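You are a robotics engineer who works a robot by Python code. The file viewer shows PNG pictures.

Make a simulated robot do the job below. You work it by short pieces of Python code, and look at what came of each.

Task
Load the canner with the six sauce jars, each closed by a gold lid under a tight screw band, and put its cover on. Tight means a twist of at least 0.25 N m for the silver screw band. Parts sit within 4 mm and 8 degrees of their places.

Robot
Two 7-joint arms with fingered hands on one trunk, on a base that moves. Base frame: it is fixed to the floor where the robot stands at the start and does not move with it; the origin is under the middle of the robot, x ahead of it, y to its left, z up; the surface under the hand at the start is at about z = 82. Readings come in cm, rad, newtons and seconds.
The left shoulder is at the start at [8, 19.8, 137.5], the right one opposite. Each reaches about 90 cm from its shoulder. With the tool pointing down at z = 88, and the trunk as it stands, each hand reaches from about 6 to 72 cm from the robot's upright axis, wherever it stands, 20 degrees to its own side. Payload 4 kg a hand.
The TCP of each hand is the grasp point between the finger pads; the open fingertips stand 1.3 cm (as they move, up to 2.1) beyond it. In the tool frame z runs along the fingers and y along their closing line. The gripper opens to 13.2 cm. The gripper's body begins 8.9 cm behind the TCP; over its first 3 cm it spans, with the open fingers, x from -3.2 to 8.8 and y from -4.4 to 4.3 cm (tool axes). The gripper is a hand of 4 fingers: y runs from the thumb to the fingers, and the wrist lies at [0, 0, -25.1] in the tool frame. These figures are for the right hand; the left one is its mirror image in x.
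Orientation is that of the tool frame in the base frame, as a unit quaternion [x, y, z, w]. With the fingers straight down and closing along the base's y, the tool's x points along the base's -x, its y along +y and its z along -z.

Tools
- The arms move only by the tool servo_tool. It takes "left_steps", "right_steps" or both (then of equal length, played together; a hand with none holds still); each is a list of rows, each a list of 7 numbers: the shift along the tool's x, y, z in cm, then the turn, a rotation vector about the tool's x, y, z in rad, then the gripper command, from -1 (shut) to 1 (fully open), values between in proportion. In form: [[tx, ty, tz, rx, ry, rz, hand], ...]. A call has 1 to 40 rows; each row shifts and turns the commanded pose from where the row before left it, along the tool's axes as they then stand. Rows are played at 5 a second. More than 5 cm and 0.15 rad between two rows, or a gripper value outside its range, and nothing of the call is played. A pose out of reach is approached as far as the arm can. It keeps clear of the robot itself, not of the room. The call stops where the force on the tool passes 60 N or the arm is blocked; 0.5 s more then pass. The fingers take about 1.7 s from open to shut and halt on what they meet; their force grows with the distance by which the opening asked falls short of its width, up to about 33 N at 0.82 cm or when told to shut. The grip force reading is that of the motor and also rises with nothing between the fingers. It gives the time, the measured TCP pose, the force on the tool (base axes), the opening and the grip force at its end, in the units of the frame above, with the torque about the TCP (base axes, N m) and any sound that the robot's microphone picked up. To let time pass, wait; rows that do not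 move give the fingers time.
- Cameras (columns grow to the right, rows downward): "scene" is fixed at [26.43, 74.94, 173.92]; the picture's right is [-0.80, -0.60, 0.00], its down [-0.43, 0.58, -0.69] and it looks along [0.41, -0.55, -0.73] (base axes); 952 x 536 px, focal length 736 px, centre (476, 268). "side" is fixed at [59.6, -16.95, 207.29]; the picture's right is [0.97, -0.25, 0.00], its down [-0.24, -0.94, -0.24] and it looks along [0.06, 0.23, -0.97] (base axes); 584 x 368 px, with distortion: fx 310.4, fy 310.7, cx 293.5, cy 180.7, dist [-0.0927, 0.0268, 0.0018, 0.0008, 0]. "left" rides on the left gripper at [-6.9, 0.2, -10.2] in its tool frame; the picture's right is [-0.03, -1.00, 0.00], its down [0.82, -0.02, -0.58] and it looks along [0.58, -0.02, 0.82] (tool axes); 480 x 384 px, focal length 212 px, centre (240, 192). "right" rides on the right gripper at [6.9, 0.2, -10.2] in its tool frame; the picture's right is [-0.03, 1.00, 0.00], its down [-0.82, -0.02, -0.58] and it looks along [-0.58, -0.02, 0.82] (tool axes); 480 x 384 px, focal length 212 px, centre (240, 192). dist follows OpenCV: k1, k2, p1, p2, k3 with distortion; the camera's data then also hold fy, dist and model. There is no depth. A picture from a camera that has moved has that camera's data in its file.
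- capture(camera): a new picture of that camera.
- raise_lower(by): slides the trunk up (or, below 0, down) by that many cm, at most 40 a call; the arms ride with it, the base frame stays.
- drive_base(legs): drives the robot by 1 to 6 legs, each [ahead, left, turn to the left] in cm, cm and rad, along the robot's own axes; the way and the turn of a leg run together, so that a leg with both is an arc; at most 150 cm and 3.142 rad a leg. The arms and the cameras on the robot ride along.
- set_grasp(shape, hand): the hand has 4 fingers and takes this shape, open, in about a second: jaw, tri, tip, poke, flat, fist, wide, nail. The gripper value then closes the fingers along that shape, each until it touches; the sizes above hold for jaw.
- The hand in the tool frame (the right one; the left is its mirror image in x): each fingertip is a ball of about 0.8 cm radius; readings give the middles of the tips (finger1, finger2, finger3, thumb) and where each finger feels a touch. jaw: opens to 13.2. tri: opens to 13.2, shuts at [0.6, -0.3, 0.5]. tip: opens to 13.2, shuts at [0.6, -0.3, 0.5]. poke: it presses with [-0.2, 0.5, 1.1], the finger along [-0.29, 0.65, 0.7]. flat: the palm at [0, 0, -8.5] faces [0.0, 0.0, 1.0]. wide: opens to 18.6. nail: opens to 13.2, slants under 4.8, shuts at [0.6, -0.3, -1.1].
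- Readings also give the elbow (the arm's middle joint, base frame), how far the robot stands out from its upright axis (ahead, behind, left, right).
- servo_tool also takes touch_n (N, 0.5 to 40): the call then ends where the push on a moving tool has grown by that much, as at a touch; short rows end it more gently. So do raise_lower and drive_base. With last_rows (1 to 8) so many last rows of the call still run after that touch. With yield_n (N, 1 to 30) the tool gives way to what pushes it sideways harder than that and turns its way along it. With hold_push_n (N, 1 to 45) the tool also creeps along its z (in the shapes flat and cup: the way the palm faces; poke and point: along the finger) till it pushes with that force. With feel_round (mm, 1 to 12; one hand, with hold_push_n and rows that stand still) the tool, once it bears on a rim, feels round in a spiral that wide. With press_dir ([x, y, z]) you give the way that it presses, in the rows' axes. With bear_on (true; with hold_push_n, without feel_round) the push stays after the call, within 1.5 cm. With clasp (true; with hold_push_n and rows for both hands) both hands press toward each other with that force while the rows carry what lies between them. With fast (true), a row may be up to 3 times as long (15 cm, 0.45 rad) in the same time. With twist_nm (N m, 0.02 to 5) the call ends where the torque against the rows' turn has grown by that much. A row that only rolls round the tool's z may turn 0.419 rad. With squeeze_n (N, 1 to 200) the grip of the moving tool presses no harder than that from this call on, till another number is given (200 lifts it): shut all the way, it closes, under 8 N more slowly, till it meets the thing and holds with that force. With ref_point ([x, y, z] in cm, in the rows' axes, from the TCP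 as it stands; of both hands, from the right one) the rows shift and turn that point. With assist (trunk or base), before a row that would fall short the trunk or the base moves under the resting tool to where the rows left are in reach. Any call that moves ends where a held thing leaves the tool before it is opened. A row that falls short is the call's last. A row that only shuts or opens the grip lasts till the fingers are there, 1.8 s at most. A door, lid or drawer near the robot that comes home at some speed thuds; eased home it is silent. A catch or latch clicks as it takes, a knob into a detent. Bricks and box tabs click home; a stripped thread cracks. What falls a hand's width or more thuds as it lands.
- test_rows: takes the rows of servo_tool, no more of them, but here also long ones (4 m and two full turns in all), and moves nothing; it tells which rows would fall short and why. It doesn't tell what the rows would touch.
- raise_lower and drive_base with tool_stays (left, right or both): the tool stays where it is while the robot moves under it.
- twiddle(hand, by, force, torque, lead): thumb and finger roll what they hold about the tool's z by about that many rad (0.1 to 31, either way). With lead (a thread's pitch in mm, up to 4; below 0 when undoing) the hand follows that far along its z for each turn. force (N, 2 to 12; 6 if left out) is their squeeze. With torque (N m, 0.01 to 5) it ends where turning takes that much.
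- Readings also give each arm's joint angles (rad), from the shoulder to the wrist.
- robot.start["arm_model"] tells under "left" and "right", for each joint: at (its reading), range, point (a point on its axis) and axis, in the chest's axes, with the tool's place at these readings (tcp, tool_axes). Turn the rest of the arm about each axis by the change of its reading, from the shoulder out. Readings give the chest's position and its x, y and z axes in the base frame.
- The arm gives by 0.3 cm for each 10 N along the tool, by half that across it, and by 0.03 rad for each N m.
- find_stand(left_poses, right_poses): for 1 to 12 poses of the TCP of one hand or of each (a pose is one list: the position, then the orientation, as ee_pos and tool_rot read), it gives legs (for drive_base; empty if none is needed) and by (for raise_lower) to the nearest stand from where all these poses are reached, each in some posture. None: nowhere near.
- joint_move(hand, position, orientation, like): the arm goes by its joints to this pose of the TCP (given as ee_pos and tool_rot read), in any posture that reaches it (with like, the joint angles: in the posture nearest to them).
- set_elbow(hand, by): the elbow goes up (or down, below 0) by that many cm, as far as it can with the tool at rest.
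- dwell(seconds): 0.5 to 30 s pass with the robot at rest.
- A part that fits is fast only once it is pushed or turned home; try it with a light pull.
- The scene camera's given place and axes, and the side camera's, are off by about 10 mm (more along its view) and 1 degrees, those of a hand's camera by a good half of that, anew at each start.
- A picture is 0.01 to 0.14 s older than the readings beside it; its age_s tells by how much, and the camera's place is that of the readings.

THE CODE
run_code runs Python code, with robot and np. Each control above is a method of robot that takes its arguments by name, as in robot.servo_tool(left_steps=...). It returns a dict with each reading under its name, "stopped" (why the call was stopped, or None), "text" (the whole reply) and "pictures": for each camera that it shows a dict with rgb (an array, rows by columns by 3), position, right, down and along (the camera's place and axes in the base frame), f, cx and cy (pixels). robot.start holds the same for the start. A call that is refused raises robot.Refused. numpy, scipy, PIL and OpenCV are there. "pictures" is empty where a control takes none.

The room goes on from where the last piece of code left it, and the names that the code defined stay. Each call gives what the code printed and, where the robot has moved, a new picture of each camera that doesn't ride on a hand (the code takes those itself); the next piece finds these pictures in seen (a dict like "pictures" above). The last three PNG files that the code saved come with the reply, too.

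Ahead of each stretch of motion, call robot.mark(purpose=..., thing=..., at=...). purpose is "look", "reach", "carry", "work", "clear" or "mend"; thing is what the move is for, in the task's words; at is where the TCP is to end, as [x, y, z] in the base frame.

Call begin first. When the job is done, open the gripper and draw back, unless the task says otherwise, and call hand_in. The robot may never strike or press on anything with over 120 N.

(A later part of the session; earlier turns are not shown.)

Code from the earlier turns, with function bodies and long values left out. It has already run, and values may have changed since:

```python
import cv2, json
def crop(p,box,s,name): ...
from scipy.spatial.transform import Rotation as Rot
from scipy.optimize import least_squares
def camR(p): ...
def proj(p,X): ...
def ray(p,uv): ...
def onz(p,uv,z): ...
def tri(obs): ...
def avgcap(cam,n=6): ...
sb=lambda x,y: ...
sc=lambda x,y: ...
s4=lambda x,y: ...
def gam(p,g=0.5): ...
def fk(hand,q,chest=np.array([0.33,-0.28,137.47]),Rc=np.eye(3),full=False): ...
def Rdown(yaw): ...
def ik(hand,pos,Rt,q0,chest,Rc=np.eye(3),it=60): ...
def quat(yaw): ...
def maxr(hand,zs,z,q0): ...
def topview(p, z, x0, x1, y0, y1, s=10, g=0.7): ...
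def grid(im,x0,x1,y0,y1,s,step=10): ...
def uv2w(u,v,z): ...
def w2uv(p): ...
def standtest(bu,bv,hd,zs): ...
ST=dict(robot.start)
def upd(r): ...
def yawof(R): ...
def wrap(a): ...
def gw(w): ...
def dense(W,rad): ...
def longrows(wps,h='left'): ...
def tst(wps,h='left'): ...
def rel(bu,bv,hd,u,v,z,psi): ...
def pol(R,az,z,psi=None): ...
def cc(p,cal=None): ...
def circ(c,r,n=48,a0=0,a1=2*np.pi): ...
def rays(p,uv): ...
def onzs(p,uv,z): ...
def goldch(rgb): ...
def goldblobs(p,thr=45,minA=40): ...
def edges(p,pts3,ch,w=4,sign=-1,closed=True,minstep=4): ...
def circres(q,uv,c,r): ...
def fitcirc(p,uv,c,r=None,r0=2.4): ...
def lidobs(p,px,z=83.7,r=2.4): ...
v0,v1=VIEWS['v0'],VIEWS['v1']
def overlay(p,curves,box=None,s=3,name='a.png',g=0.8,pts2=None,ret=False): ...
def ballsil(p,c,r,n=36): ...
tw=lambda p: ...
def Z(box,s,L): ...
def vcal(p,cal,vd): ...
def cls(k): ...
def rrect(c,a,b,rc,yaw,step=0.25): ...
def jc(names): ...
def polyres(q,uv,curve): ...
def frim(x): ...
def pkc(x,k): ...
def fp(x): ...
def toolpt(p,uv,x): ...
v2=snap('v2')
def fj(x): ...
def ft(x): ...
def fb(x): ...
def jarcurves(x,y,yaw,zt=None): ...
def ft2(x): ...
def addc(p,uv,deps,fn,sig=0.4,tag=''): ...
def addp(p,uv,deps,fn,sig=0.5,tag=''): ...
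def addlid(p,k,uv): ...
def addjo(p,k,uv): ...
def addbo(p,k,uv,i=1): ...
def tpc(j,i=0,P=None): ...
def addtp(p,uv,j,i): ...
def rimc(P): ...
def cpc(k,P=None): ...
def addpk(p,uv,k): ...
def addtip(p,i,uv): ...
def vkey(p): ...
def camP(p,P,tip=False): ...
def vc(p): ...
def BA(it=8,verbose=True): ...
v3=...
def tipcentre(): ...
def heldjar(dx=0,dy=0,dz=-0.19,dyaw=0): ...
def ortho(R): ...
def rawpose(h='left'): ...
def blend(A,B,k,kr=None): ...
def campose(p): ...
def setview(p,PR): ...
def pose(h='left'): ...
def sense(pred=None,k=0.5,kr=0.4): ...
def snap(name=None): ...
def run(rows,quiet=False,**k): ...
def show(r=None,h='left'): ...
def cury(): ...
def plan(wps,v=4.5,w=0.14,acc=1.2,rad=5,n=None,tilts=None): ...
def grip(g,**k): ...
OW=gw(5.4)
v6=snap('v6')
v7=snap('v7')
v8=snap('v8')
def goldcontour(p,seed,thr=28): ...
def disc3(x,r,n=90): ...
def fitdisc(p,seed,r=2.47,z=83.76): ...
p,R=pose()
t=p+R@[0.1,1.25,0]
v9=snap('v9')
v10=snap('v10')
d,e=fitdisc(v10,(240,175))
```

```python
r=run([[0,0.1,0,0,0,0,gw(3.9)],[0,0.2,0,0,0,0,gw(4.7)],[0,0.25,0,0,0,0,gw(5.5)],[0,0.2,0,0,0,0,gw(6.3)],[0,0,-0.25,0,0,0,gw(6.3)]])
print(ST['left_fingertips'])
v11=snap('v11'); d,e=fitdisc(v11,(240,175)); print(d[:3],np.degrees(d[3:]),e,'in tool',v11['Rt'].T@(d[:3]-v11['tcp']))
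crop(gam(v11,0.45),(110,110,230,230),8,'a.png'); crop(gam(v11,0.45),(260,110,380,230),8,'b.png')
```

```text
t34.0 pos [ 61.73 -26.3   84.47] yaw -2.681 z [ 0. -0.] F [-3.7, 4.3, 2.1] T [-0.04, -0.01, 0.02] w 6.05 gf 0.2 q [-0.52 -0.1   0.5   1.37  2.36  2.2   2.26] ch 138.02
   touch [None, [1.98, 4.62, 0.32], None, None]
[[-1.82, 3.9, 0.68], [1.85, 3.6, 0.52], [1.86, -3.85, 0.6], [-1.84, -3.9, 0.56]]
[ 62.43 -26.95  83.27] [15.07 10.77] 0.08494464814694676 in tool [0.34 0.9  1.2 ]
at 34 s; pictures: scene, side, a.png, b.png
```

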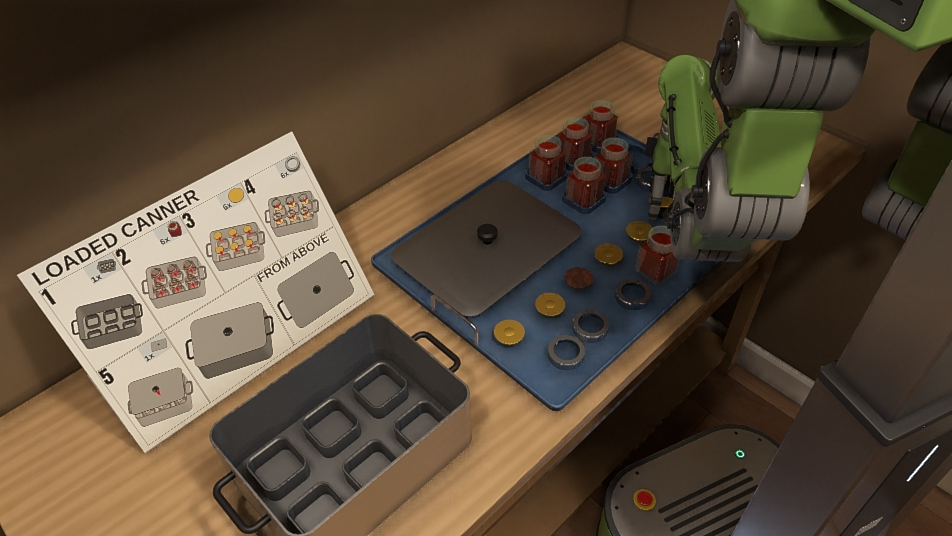

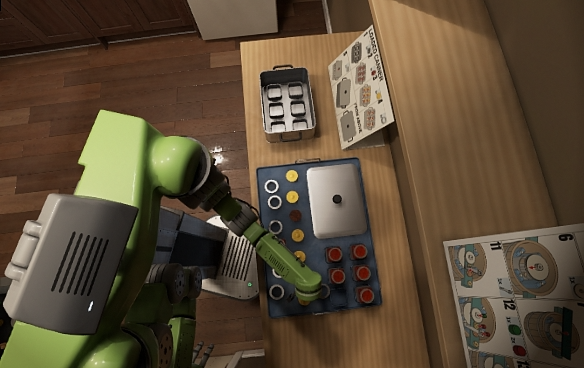

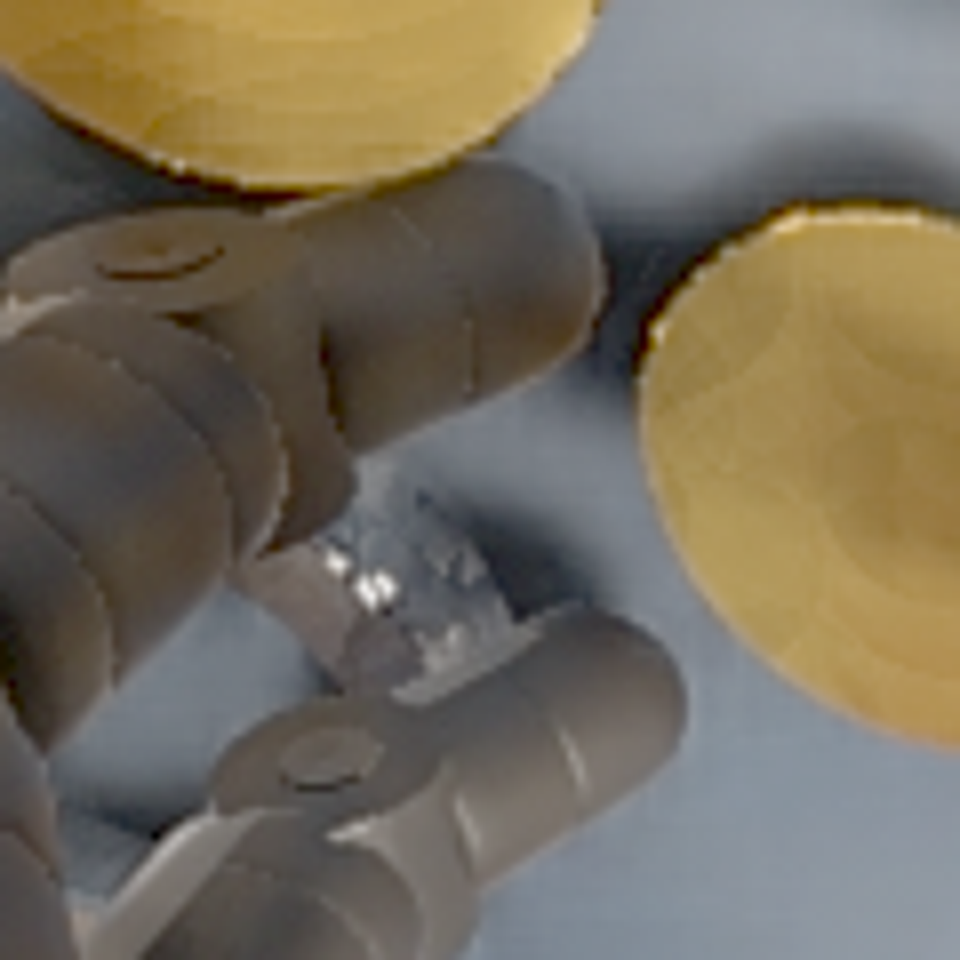

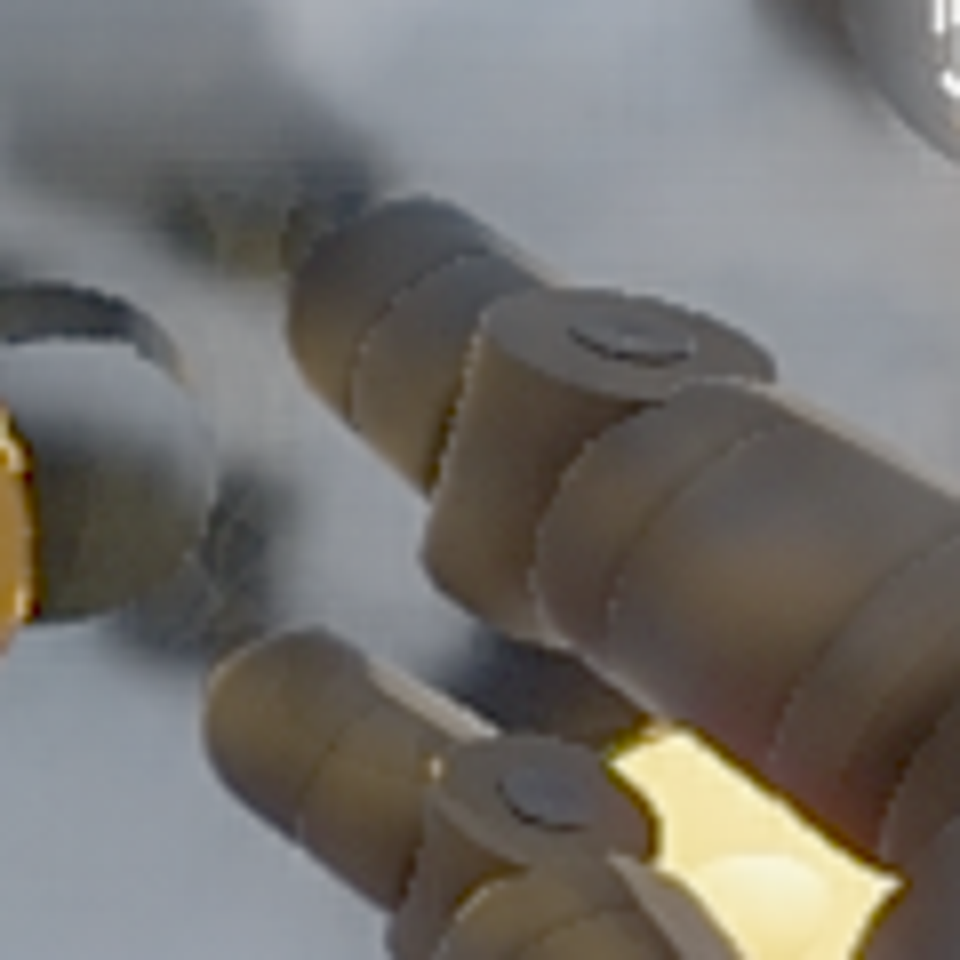

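```python
crop(gam(v11,0.5),(170,100,310,230),8,'a.png')
crop(gam(v11,0.7),(0,0,480,384),2.3,'b.png')
```

```text
at 34 s; pictures: a.png, b.png
```

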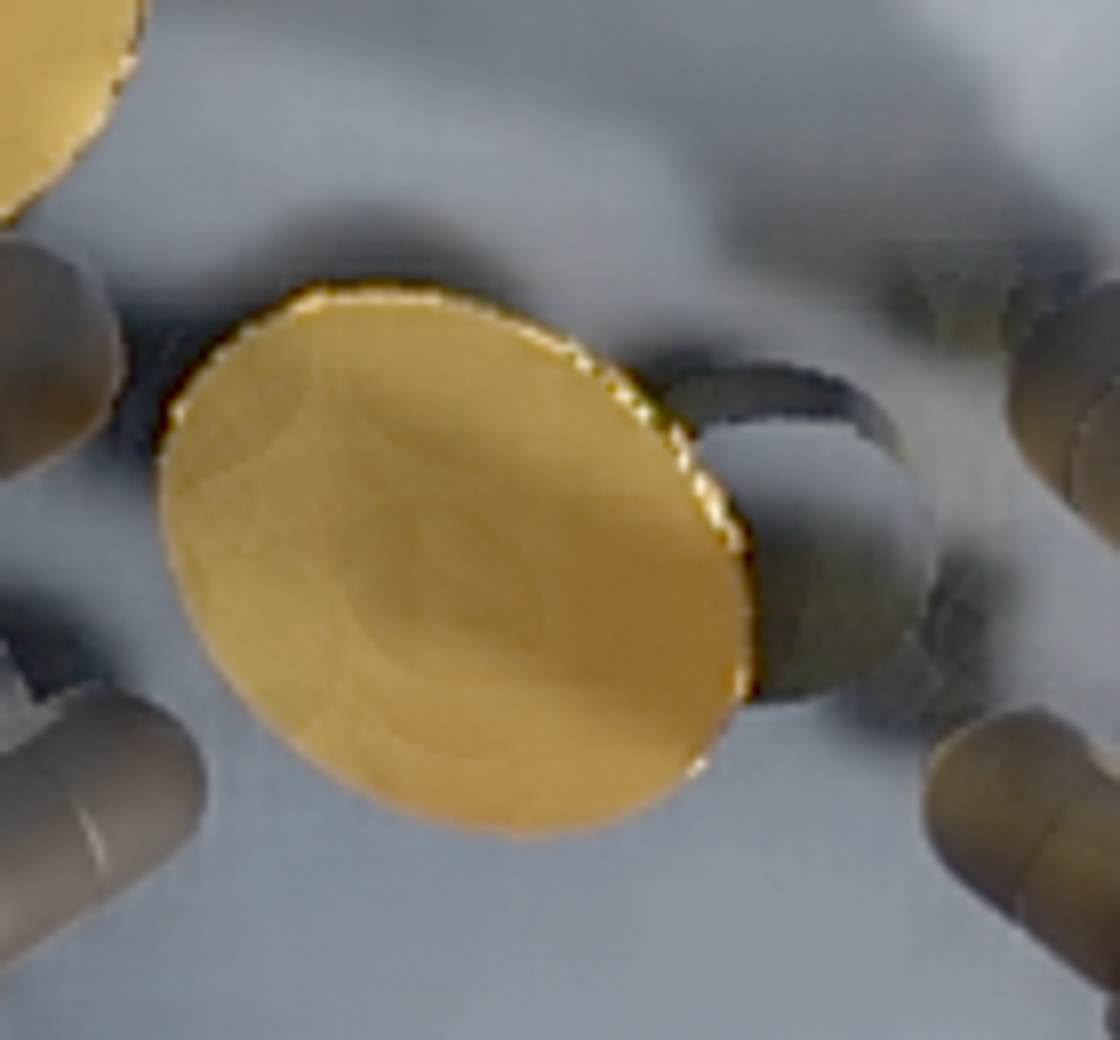

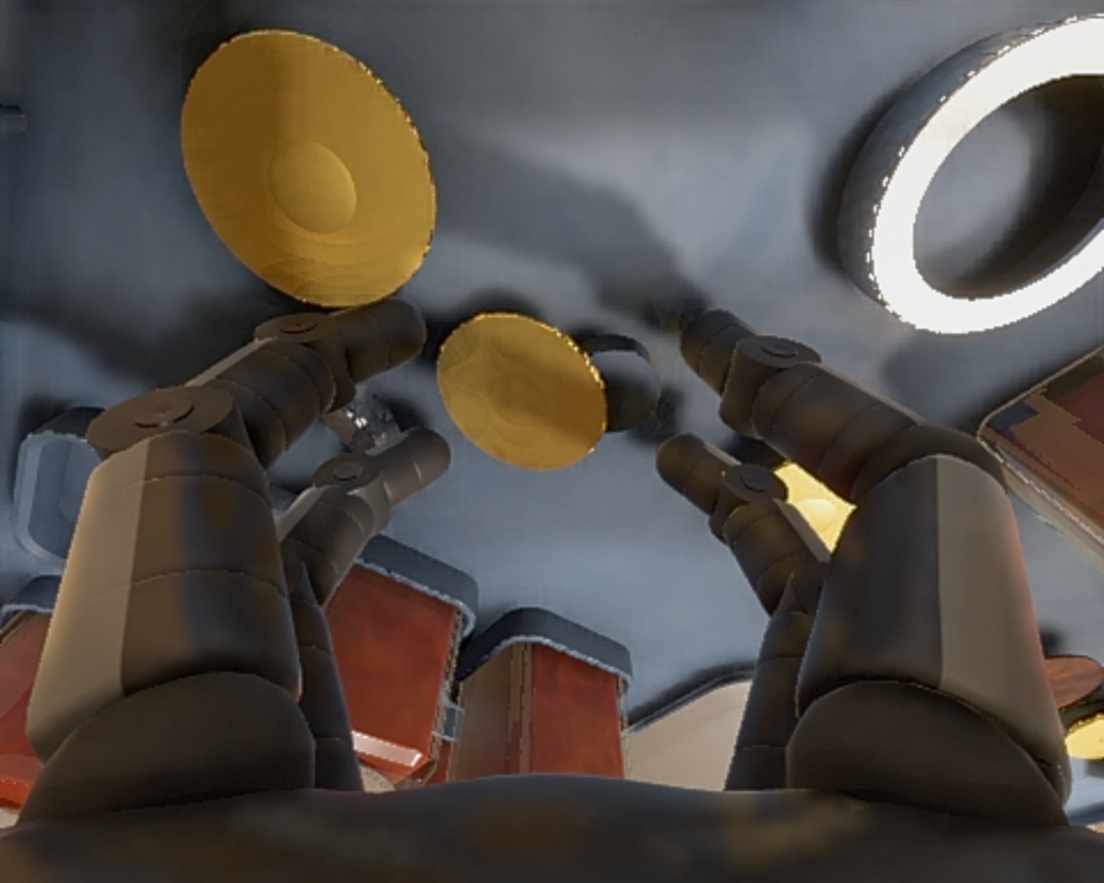

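```python
b=(170,100); q=vc(v11)
pt=Z(b,8,[(700,432),(770,418),(850,428),(910,470),(935,550),(915,630),(850,685),(770,702)]); pb=Z(b,8,[(680,385),(760,364),(840,378),(890,420)])
for zf in (82.55,82.75):
    s=least_squares(lambda x:np.r_[circres(q,pt,np.array([x[0],x[1],x[2]]),x[3]),circres(q,pb,np.array([x[0],x[1],zf]),x[3])],[61,-25,83.5,1.3]); print(zf,s.x,np.std(s.fun))
# lid as a cylinder: top edge on the far side, bottom edge on the near side
ltop=Z(b,8,[(160,490),(178,590),(240,700),(340,782),(450,826),(540,838),(630,818),(700,772)])
ltop2=Z(b,8,[(320,303),(400,302),(480,322),(560,358),(630,415),(690,480),(730,560)])
lbot=Z(b,8,[(320,283),(400,279),(490,298),(580,338),(660,398),(720,470),(752,550)])
for rr in (2.40,2.43,2.47):
    def f(x):
        n=Rot.from_rotvec([x[3],x[4],0]).apply([0,0,1]); y=x.copy(); y[:3]-=n*x[5]
        return np.r_[polyres(q,np.r_[ltop,ltop2],disc3(x,rr)),polyres(q,lbot,disc3(y,rr))]
    s=least_squares(f,[62.4,-26.9,83.4,0.26,0.19,0.3]); x_=s.x; tl=np.hypot(x_[3],x_[4]); print(rr,x_,np.degrees(tl),'low edge',x_[2]-rr*np.sin(tl)-x_[5]*np.cos(tl),np.std(s.fun))
```

```text
82.55 [ 60.95 -24.88  83.5    1.27] 0.2436370925680014
82.75 [ 60.87 -24.96  83.68   1.25] 0.2436370925687186
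2.4 [ 62.25 -27.05  83.75   0.27   0.24   0.37] 20.61095980343869 low edge 82.5659929546871 0.2903847710935527
2.43 [ 62.33 -27.02  83.62   0.27   0.24   0.37] 20.61095955876568 low edge 82.41322148595076 0.29038477110449523
2.47 [ 62.43 -26.98  83.43   0.27   0.24   0.38] 20.61095955909275 low edge 82.20952621104509 0.29038477109922706
at 34 s; pictures: none, as the robot has not moved
```

```python
robot.mark(purpose='mend',thing='gold lid that slid off its post',at=[61.1,-25.0,84.2])
r=run([[0.12,0,0,0,0,0,OW],[0,0,0.3,0,0,0,OW]])
r=run([[-0.03,-0.3,0,0,0,0,OW]]*5,touch_n=5)
print(ST['left_fingertips'])
v12=snap('v12'); d,e=fitdisc(v12,(235,170),2.42); print(d[:3],np.degrees(d[3:]),e,'in tool',v12['Rt'].T@(d[:3]-v12['tcp']))
overlay(v12,[disc3(d,2.42),circ([60.95,-24.88,83.5],1.27)],(150,90,330,240),6,'a.png',0.6)
```

```text
t34.9 pos [ 61.94 -26.34  84.22] yaw -2.681 z [ 0.1 -0.1] F [-3.1, 2.4, 3.6] T [-0.08, -0.12, 0.07] w 5.29 gf 0.0 q [-0.52 -0.1   0.49  1.36  2.37  2.19  2.27] ch 138.03
   touch [None, [1.95, 4.44, 0.16], None, None]
t36.4 pos [ 61.22 -25.11  84.09] yaw -2.682 z [ 0.1 -0.1] F [-0.2, 0.3, 0.3] T [-0.06, 0.0, -0.03] w 5.41 gf 0.0 q [-0.52 -0.15  0.51  1.41  2.37  2.2   2.26] ch 138.09
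[[-1.79, 3.61, 0.63], [1.8, 3.61, 0.5], [1.8, -3.44, 0.66], [-1.79, -3.49, 0.52]]
[ 61.66 -26.55  83.64] [22.2   5.74] 0.10995231036025829 in tool [-0.25  1.49  0.45]
at 36 s; pictures: scene, side, a.png
```

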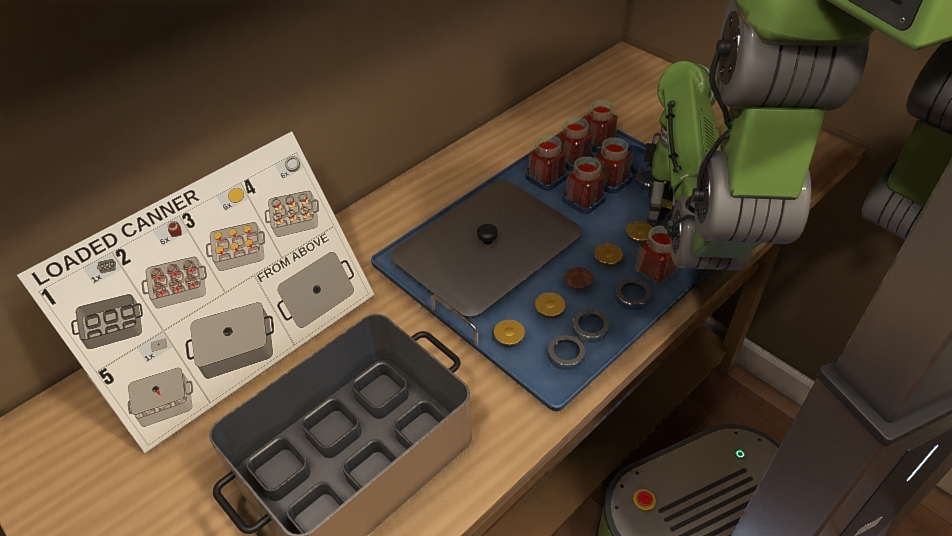

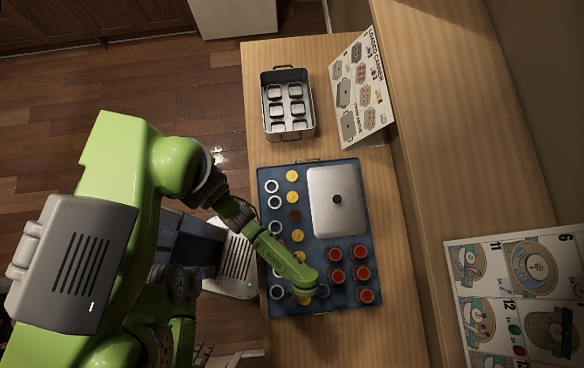

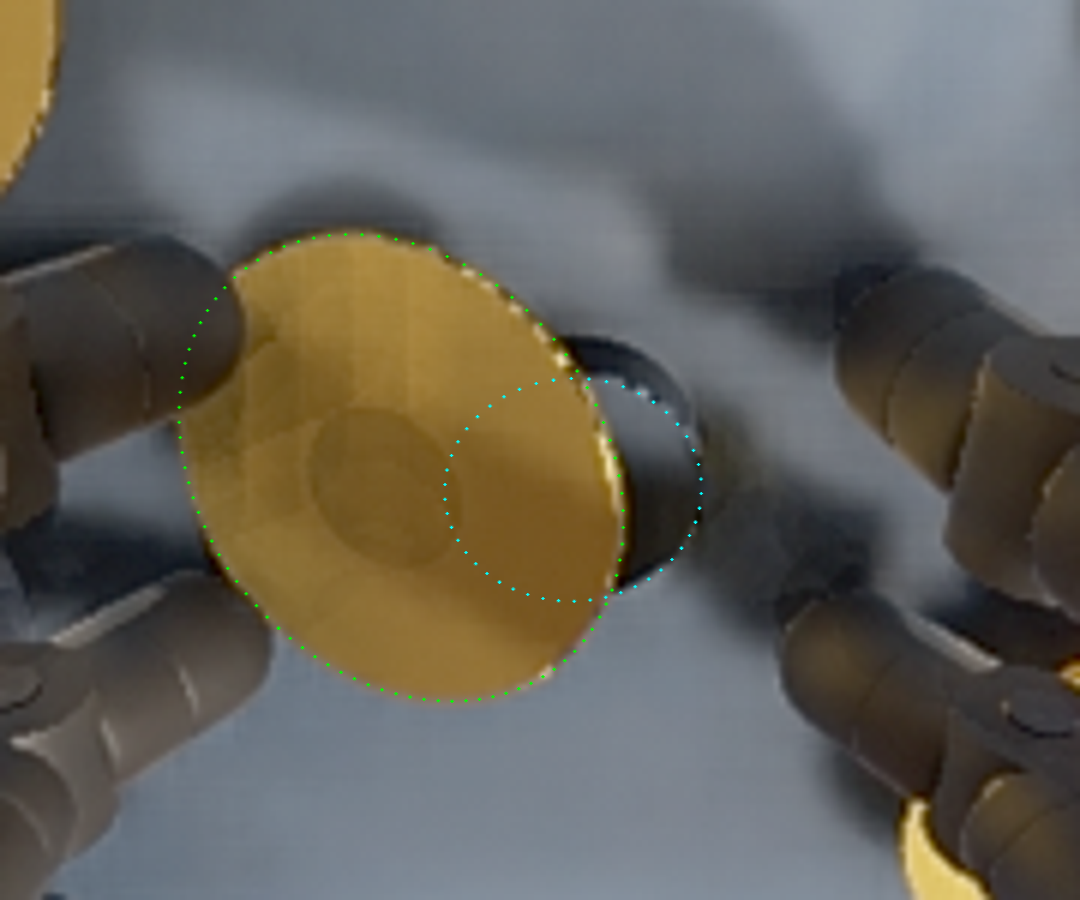

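```python
r=run([[-0.03,-0.19,0,0,0,0,gw(w_)] for w_ in (5.05,4.7,4.35)],touch_n=5)
print(ST['left_fingertips'])
v13=snap('v13'); d,e=fitdisc(v13,(235,170),2.42); print(d[:3],np.degrees(d[3:]),e,'in tool',v13['Rt'].T@(d[:3]-v13['tcp']))
overlay(v13,[disc3(d,2.42),circ([60.95,-24.88,83.5],1.27)],(150,90,330,240),6,'a.png',0.6)
```

```text
t37.6 pos [ 60.93 -24.62  84.09] yaw -2.682 z [ 0.  -0.1] F [0.1, 0.1, 0.0] T [0.03, -0.01, 0.0] w 4.2 gf 0.0 q [-0.52 -0.17  0.51  1.43  2.36  2.21  2.25] ch 138.09
[[-1.85, 2.89, 0.5], [1.81, 2.88, 0.46], [1.79, -2.76, 0.48], [-1.79, -3.01, 0.64]]
[ 60.72 -25.9   84.04] [ 34.78 -10.46] 0.15186873040332877 in tool [-0.76  1.05  0.05]
at 38 s; pictures: scene, side, a.png
```

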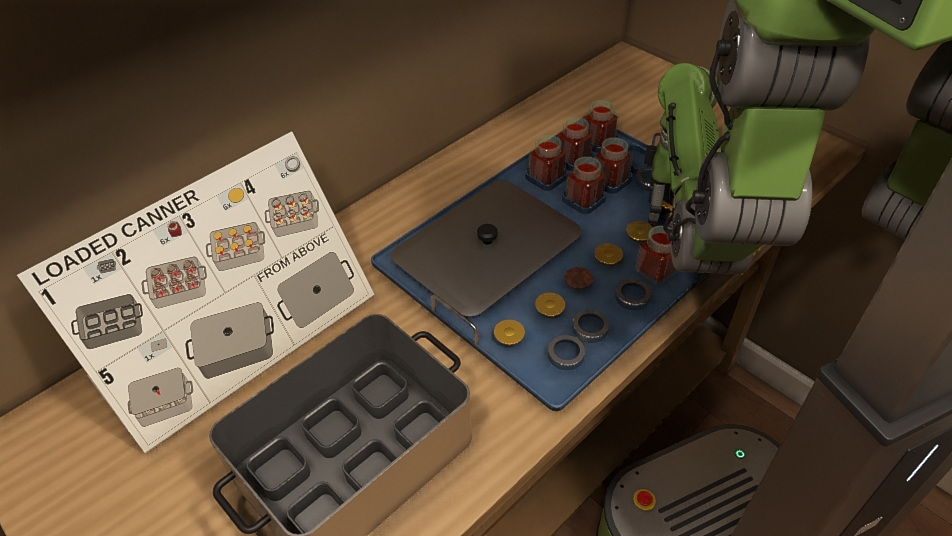

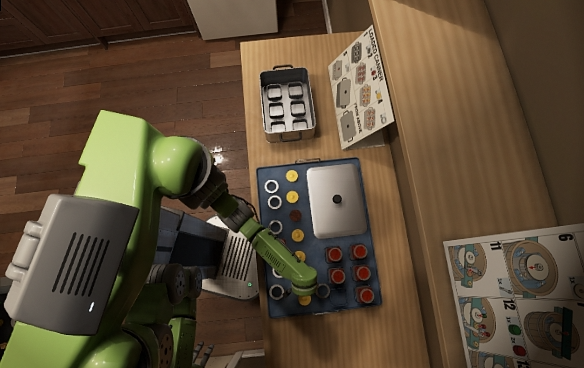

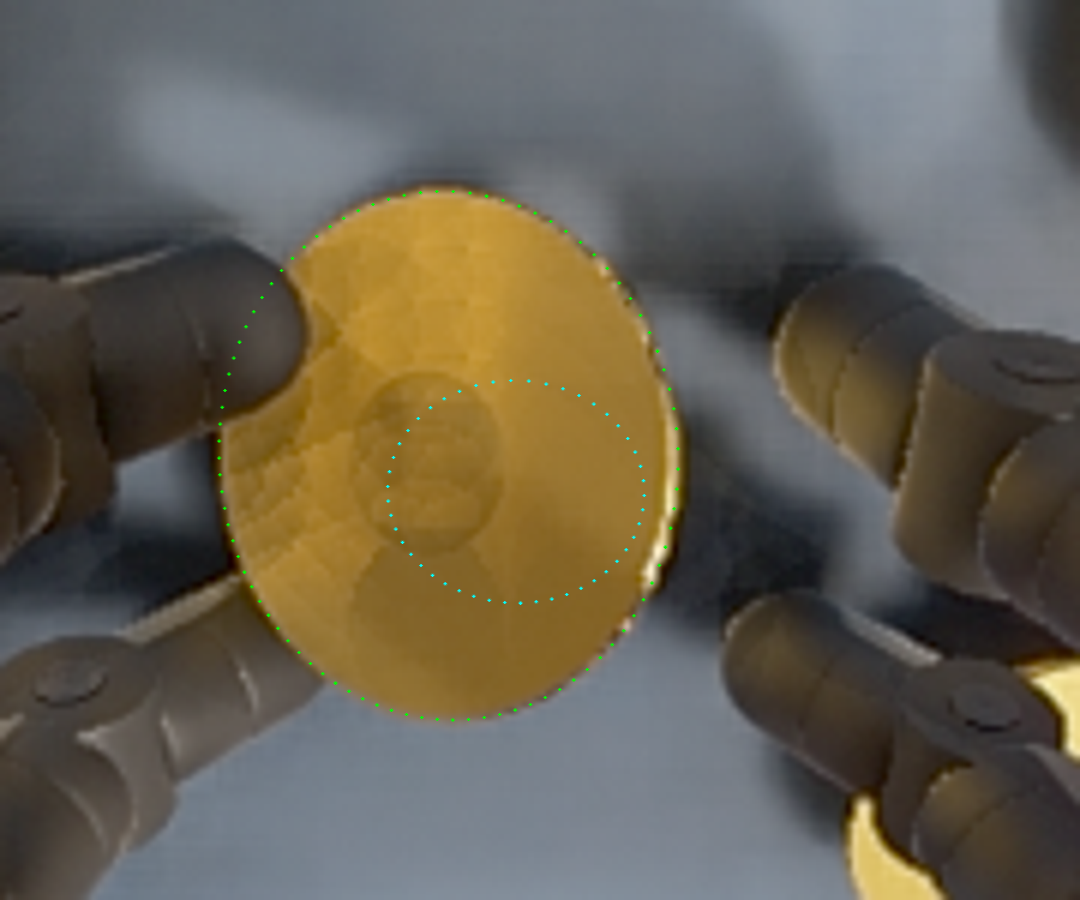

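```python
r=run([[-0.13,0.17,-0.1,0,0,0,gw(w_)] for w_ in (4.7,5.05,5.4)])
print(ST['left_fingertips'])
v14=snap('v14'); d,e=fitdisc(v14,(235,170),2.42); print(d[:3],np.degrees(d[3:]),e,'in tool',v14['Rt'].T@(d[:3]-v14['tcp']))
for p in (v6,v11,v14):
    sd=proj(vc(p),[59.85,-32.85,83.85])[0]; d2,e=fitdisc(p,sd,2.42); print('lidF',d2[:3],np.degrees(d2[3:]),e)
overlay(v14,[disc3(d,2.42),circ([60.95,-24.88,83.5],1.27)],(0,0,400,260),3,'a.png',0.6)
```

```text
t38.6 pos [ 60.82 -25.28  84.37] yaw -2.682 z [ 0.  -0.1] F [0.1, -0.5, -0.2] T [-0.01, 0.01, 0.03] w 5.26 gf 0.1 q [-0.53 -0.15  0.51  1.41  2.36  2.21  2.26] ch 138.09
[[-1.79, 3.44, 0.49], [1.84, 3.4, 0.53], [1.86, -3.43, 0.53], [-1.79, -3.47, 0.64]]
[ 60.35 -26.68  83.65] [20.08 -7.8 ] 0.09631709747507736 in tool [-1.04  1.05  0.72]
lidF [ 59.79 -32.76  84.03] [ 0.24 -0.03] 0.14709042333702343
lidF [ 59.64 -32.87  83.94] [ 0.45 -0.49] 0.1370740840021869
lidF [ 59.62 -32.83  84.  ] [ 0.12 -0.24] 0.1507221321955876
at 39 s; pictures: scene, side, a.png
```

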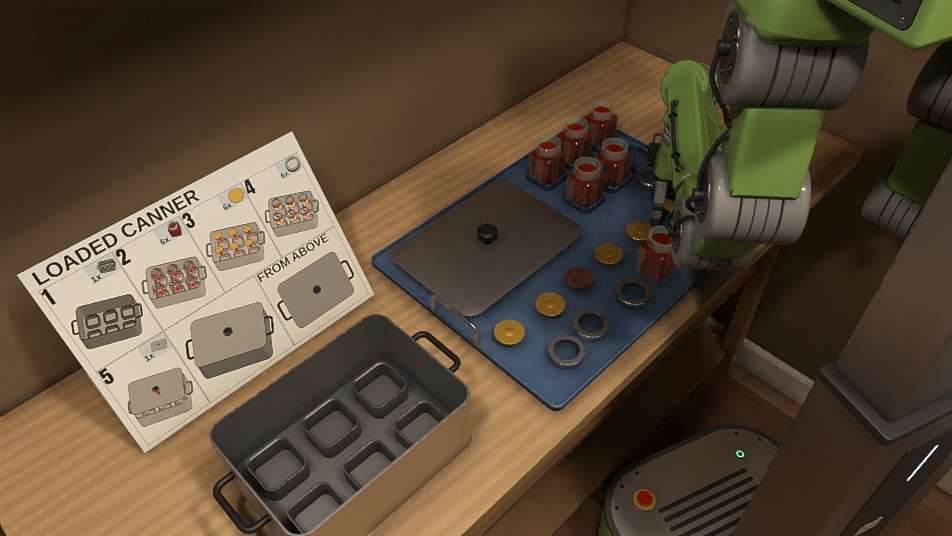

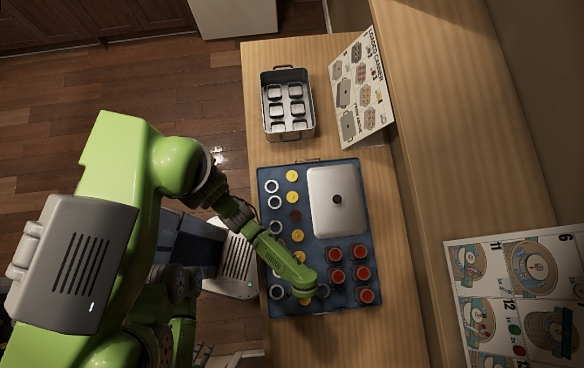

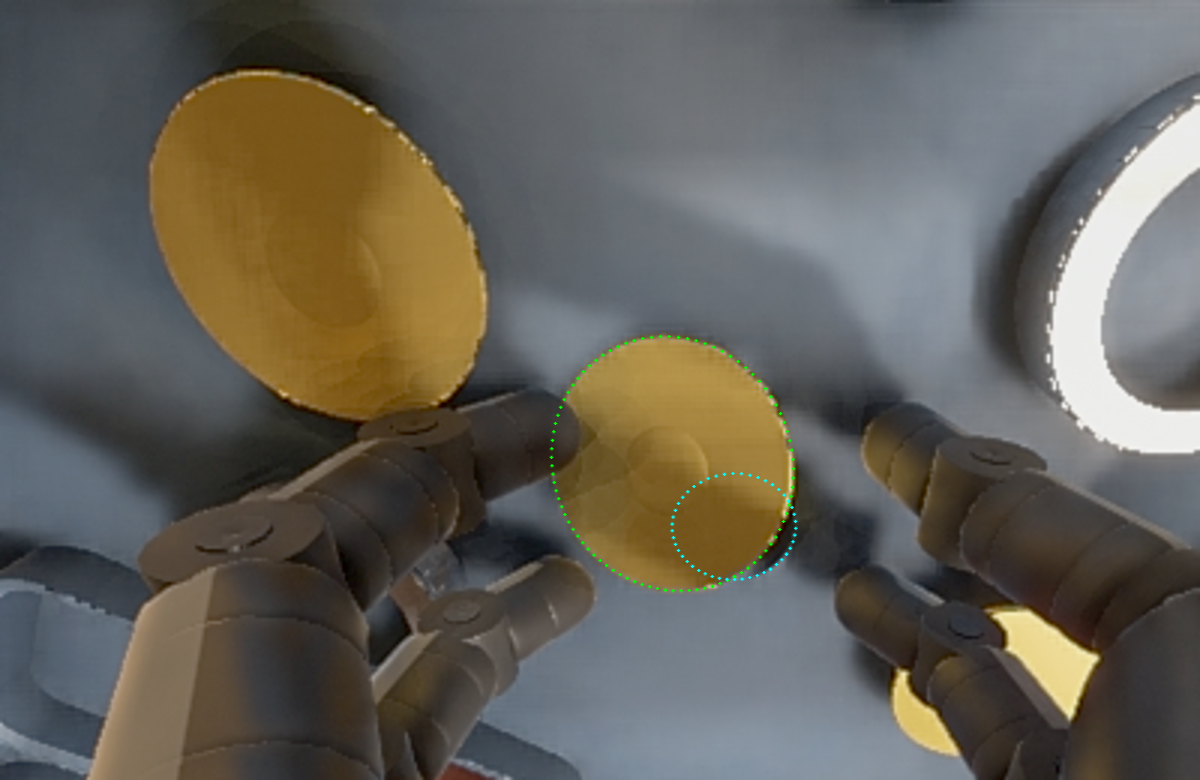

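```python
Pp=np.array([60.95,-24.88]); Ll=d[:2]; dirn=(Pp-Ll)/np.linalg.norm(Pp-Ll); Qq=Ll+1.5*dirn
p,R=pose(); t=Qq+(R@[1.8,2.0,0])[:2]
robot.mark(purpose='mend',thing='gold lid that slid off its post',at=[float(t[0]),float(t[1]),85.4])
W24=gw(2.4)
r=run(plan([[p[0],p[1],86.8,3.6,OW],[t[0],t[1],86.8,3.6,W24],[t[0],t[1],86.3,3.6,W24]],v=1.2,rad=0.8))
r=run([[0,0,0.25,0,0,0,W24]]*5,touch_n=2)
print(ST['left_fingertips'])
v15=snap('v15')
overlay(v15,[circ([60.95,-24.88,83.5],1.27)],(150,60,400,240),4.5,'a.png',0.6)
```

```text
t40.1 pos [ 63.34 -26.28  86.3 ] yaw -2.684 z [-0.1 -0. ] F [-1.0, -0.3, 0.1] T [-0.01, -0.02, 0.01] w 3.2 gf 0.1 q [-0.49 -0.09  0.54  1.36  2.32  2.28  2.18] ch 138.09
t42.0 pos [ 63.42 -26.24  85.38] yaw -2.683 z [-0.3 -0. ] F [-0.4, -0.2, 1.6] T [0.02, 0.02, 0.01] w 2.26 gf 0.1 q [-0.48 -0.08  0.52  1.35  2.34  2.24  2.2 ] ch 138.09
   > stopped in row 5 (left hand): the force on the tool changed by as much as was asked; the commanded pose now lies on the row's line, as far along as the tool got
   touch [None, None, None, [-1.51, -2.21, 1.54]]
[[-1.78, 1.99, 0.57], [1.81, 1.95, 0.64], [1.75, -2.06, 0.5], [-1.94, -1.99, 0.64]]
at 42 s; pictures: scene, side, a.png
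```

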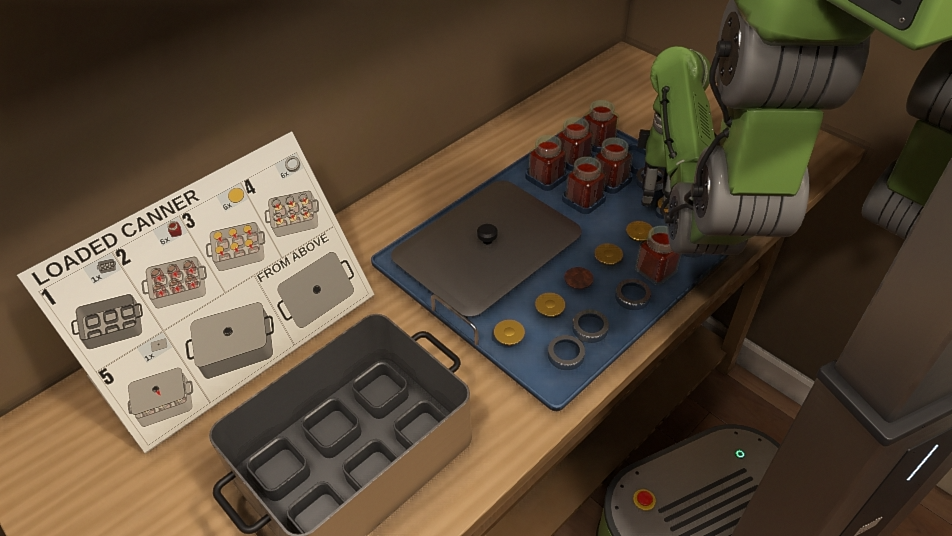

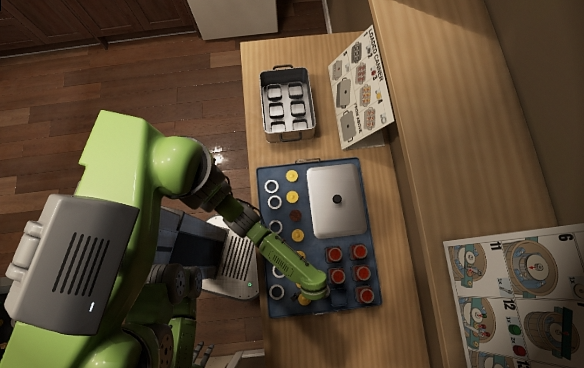

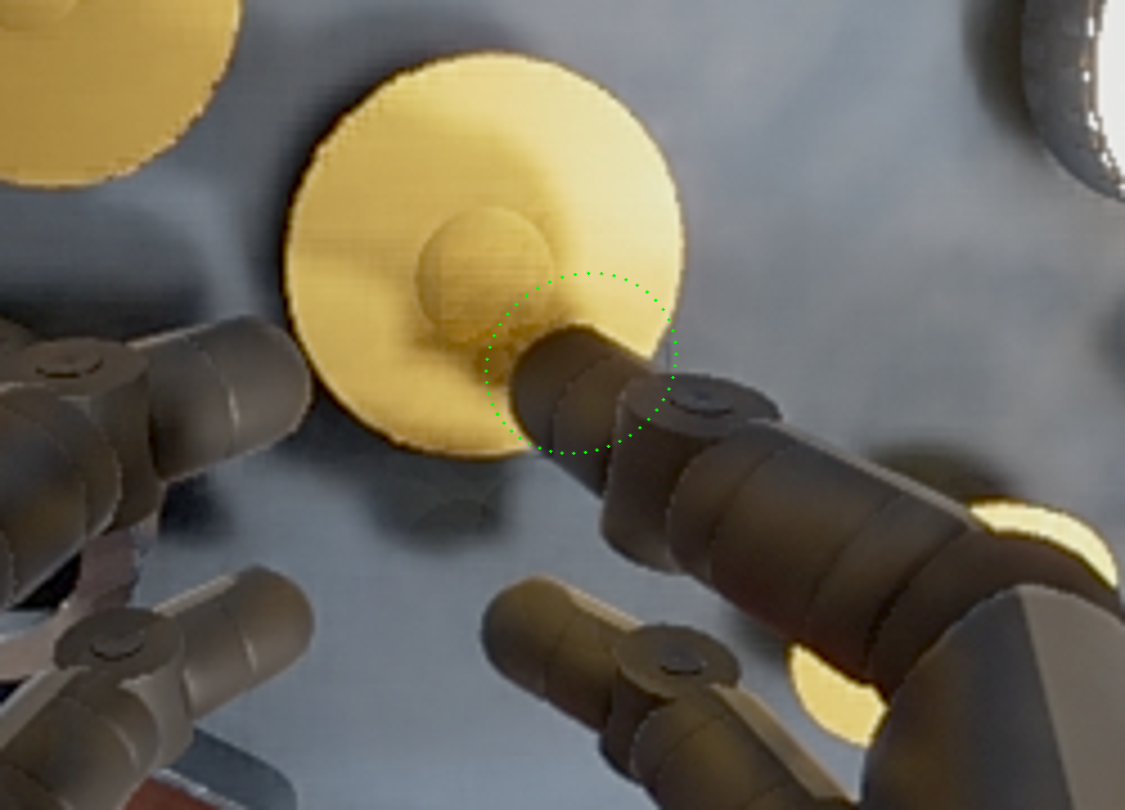

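```python
d,e=fitdisc(v15,(255,110),2.42); print(d[:3],np.degrees(d[3:]),e)
mv=Pp-d[:2]; print(mv,np.linalg.norm(mv)); mv=mv/np.linalg.norm(mv)*min(1.35,np.linalg.norm(mv))
p,R=pose(); st=R.T@np.r_[mv,0]/5
r=run([[float(st[0]),float(st[1]),0,0,0,0,W24]]*5,hold_push_n=2)
v16=snap('v16'); d,e=fitdisc(v16,(255,110),2.42); print(d[:3],np.degrees(d[3:]),e,'off post',d[:2]-Pp)
overlay(v16,[circ([60.95,-24.88,83.5],1.27),disc3(d,2.42)],(150,60,400,240),3,'a.png',0.6)
```

```text
[ 60.44 -26.74  83.97] [-0.17  0.48] 0.08488642342531035
[0.51 1.86] 1.933847594362261
t43.5 pos [ 63.79 -25.13  85.08] yaw -2.683 z [-0.2 -0.1] F [-0.4, 0.2, 0.1] T [0.04, -0.02, 0.01] w 2.32 gf 0.1 q [-0.46 -0.11  0.52  1.38  2.35  2.23  2.18] ch 138.09
[ 60.09 -26.75  83.96] [0.   1.58] 0.12202764512438431 off post [-0.86 -1.87]
at 44 s; pictures: scene, side, a.png
```

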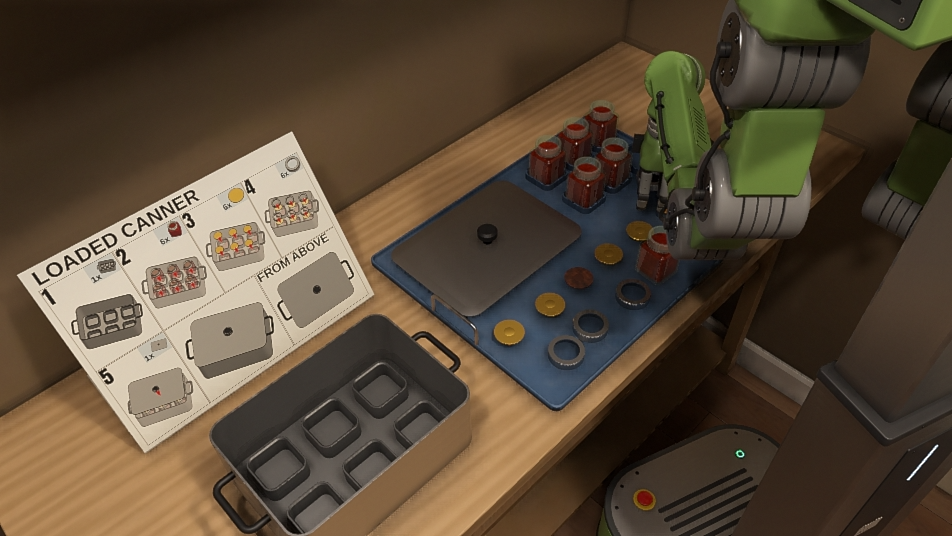

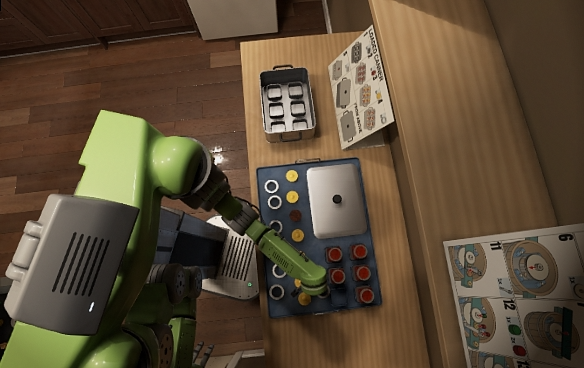

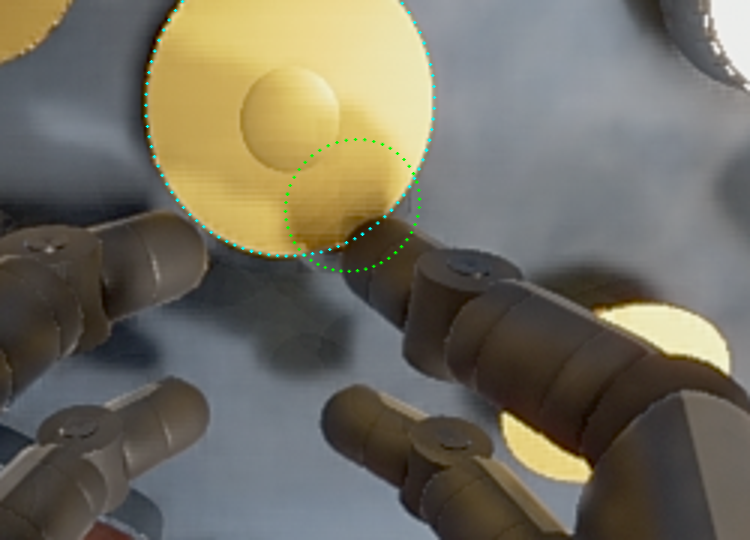

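```python
x,y=59.64,-32.85
robot.mark(purpose='reach',thing='gold lid',at=[x,y,84.45])
p,R=pose()
r=run(plan([[p[0],p[1],87.2,3.6,gw(3.0)],[x,y,87.2,4.1,OW],[x,y,85.6,4.1,OW]],v=2,rad=1.2))
v17=snap('v17'); d,e=fitdisc(v17,proj(vc(v17),[x,y,83.9])[0],2.42); print(d[:3],np.degrees(d[3:]),e,'in tool',v17['Rt'].T@(d[:3]-v17['tcp']))
overlay(v17,[disc3(d,2.42),circ([66.77,-30.88,83.85],2.85)],None,2.5,'a.png',0.7)
```

```text
t45.7 pos [ 59.59 -32.83  85.62] yaw -2.182 z [-0.   0.2] F [-0.9, 0.0, 0.1] T [0.03, 0.01, -0.01] w 5.31 gf 0.0 q [-0.65  0.1   0.38  1.29  2.35  2.23  2.87] ch 138.09
[ 59.74 -32.99  83.96] [0.52 0.4 ] 0.08263400088151346 in tool [-0.05  0.22  1.66]
at 46 s; pictures: scene, side, a.png
```

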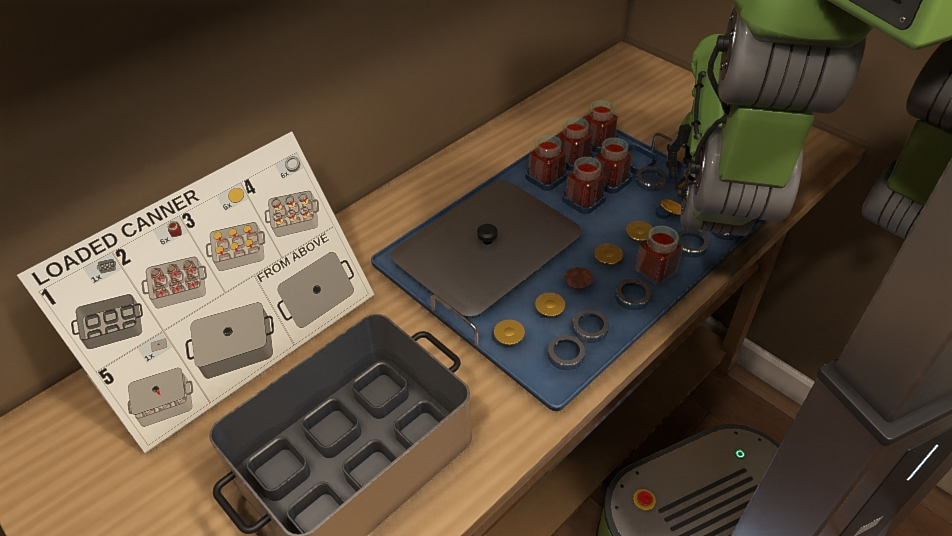

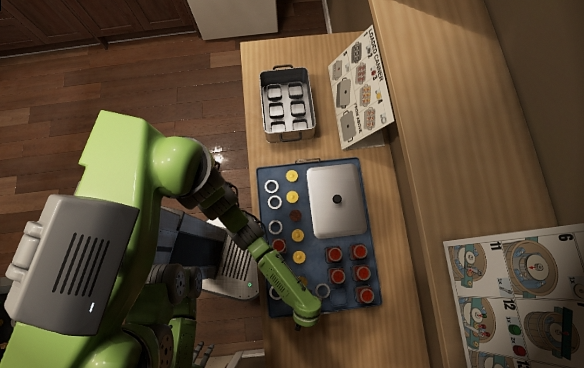

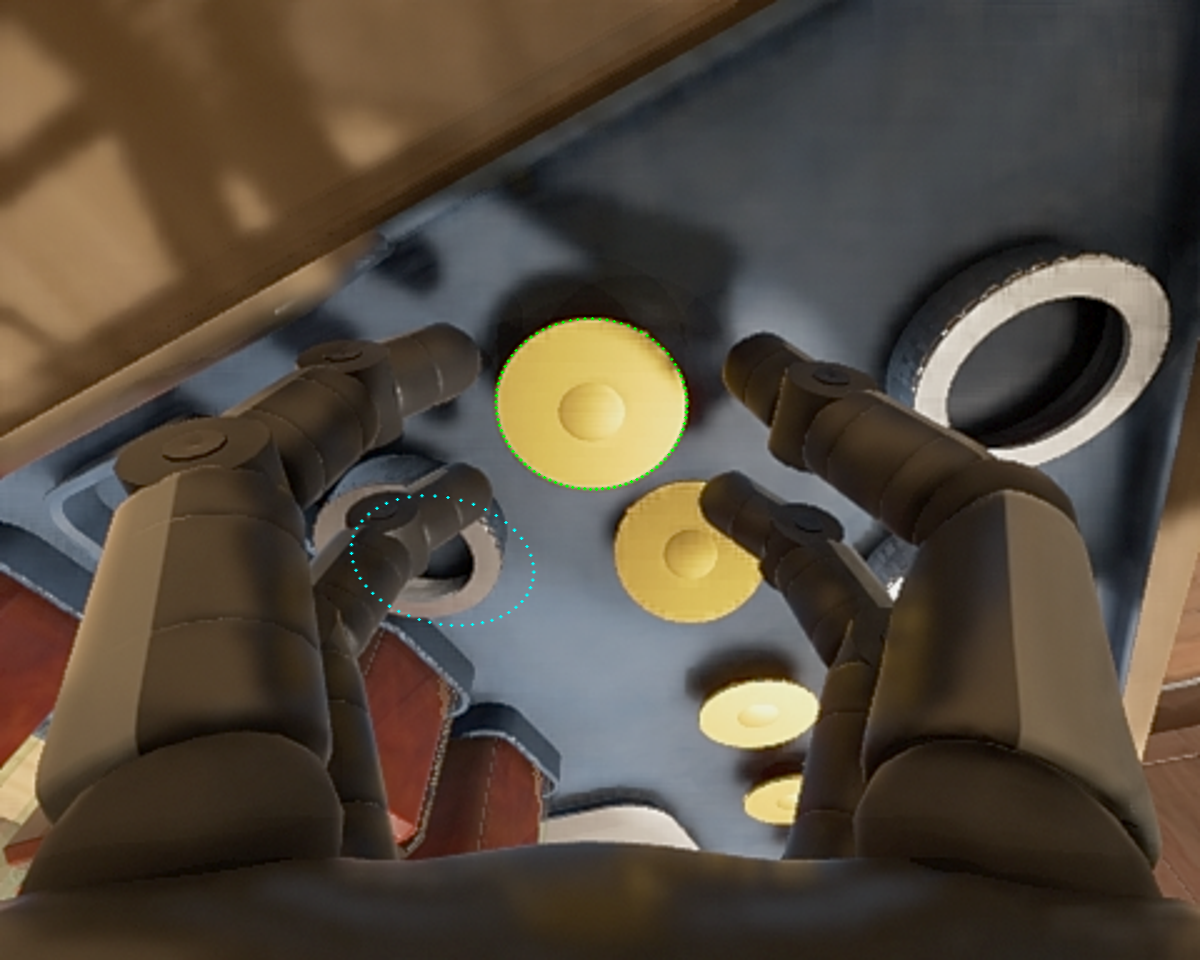

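```python
r=run(plan([[d[0],d[1],85.1,4.1,gw(4.9)],[d[0],d[1],84.46,4.1,gw(4.7)]],v=0.5,rad=0.2))
r=run([[0,0,0,0,0,0,gw(4.1)],[0,0,0,0,0,0,gw(3.6)]],squeeze_n=3)
print(ST['left_fingertips'])
v18=snap('v18'); d,e=fitdisc(v18,(240,175),2.42); print(d[:3],np.degrees(d[3:]),e,'in tool',v18['Rt'].T@(d[:3]-v18['tcp']))
overlay(v18,[disc3(d,2.42)],(150,90,330,240),6,'a.png',0.7)
```

```text
t46.5 pos [ 59.79 -32.93  84.45] yaw -2.183 z [-0.   0.2] F [0.2, -0.5, -0.7] T [-0.02, 0.02, 0.03] w 4.68 gf 0.0 q [-0.64  0.12  0.35  1.27  2.38  2.17  2.9 ] ch 138.09
t47.8 pos [ 59.81 -32.89  84.45] yaw -2.183 z [0.  0.3] F [0.4, -0.3, 0.2] T [0.0, 0.0, -0.02] w 3.55 gf 2.0 q [-0.64  0.12  0.35  1.27  2.38  2.17  2.9 ] ch 138.09
   meanF [0.1, 0.03, -0.13]
   touch [[-1.51, 1.86, 0.45], [1.58, 1.79, 0.45], [1.48, -1.87, 0.65], [-1.52, -1.94, 0.67]]
[[-1.71, 2.52, 0.47], [1.74, 2.35, 0.56], [1.8, -2.46, 0.47], [-1.86, -2.52, 0.57]]
[ 59.8  -32.89  83.82] [ 0.9  -2.24] 0.20315317629890625 in tool [-0.01 -0.    0.63]
at 48 s; pictures: scene, side, a.png
```

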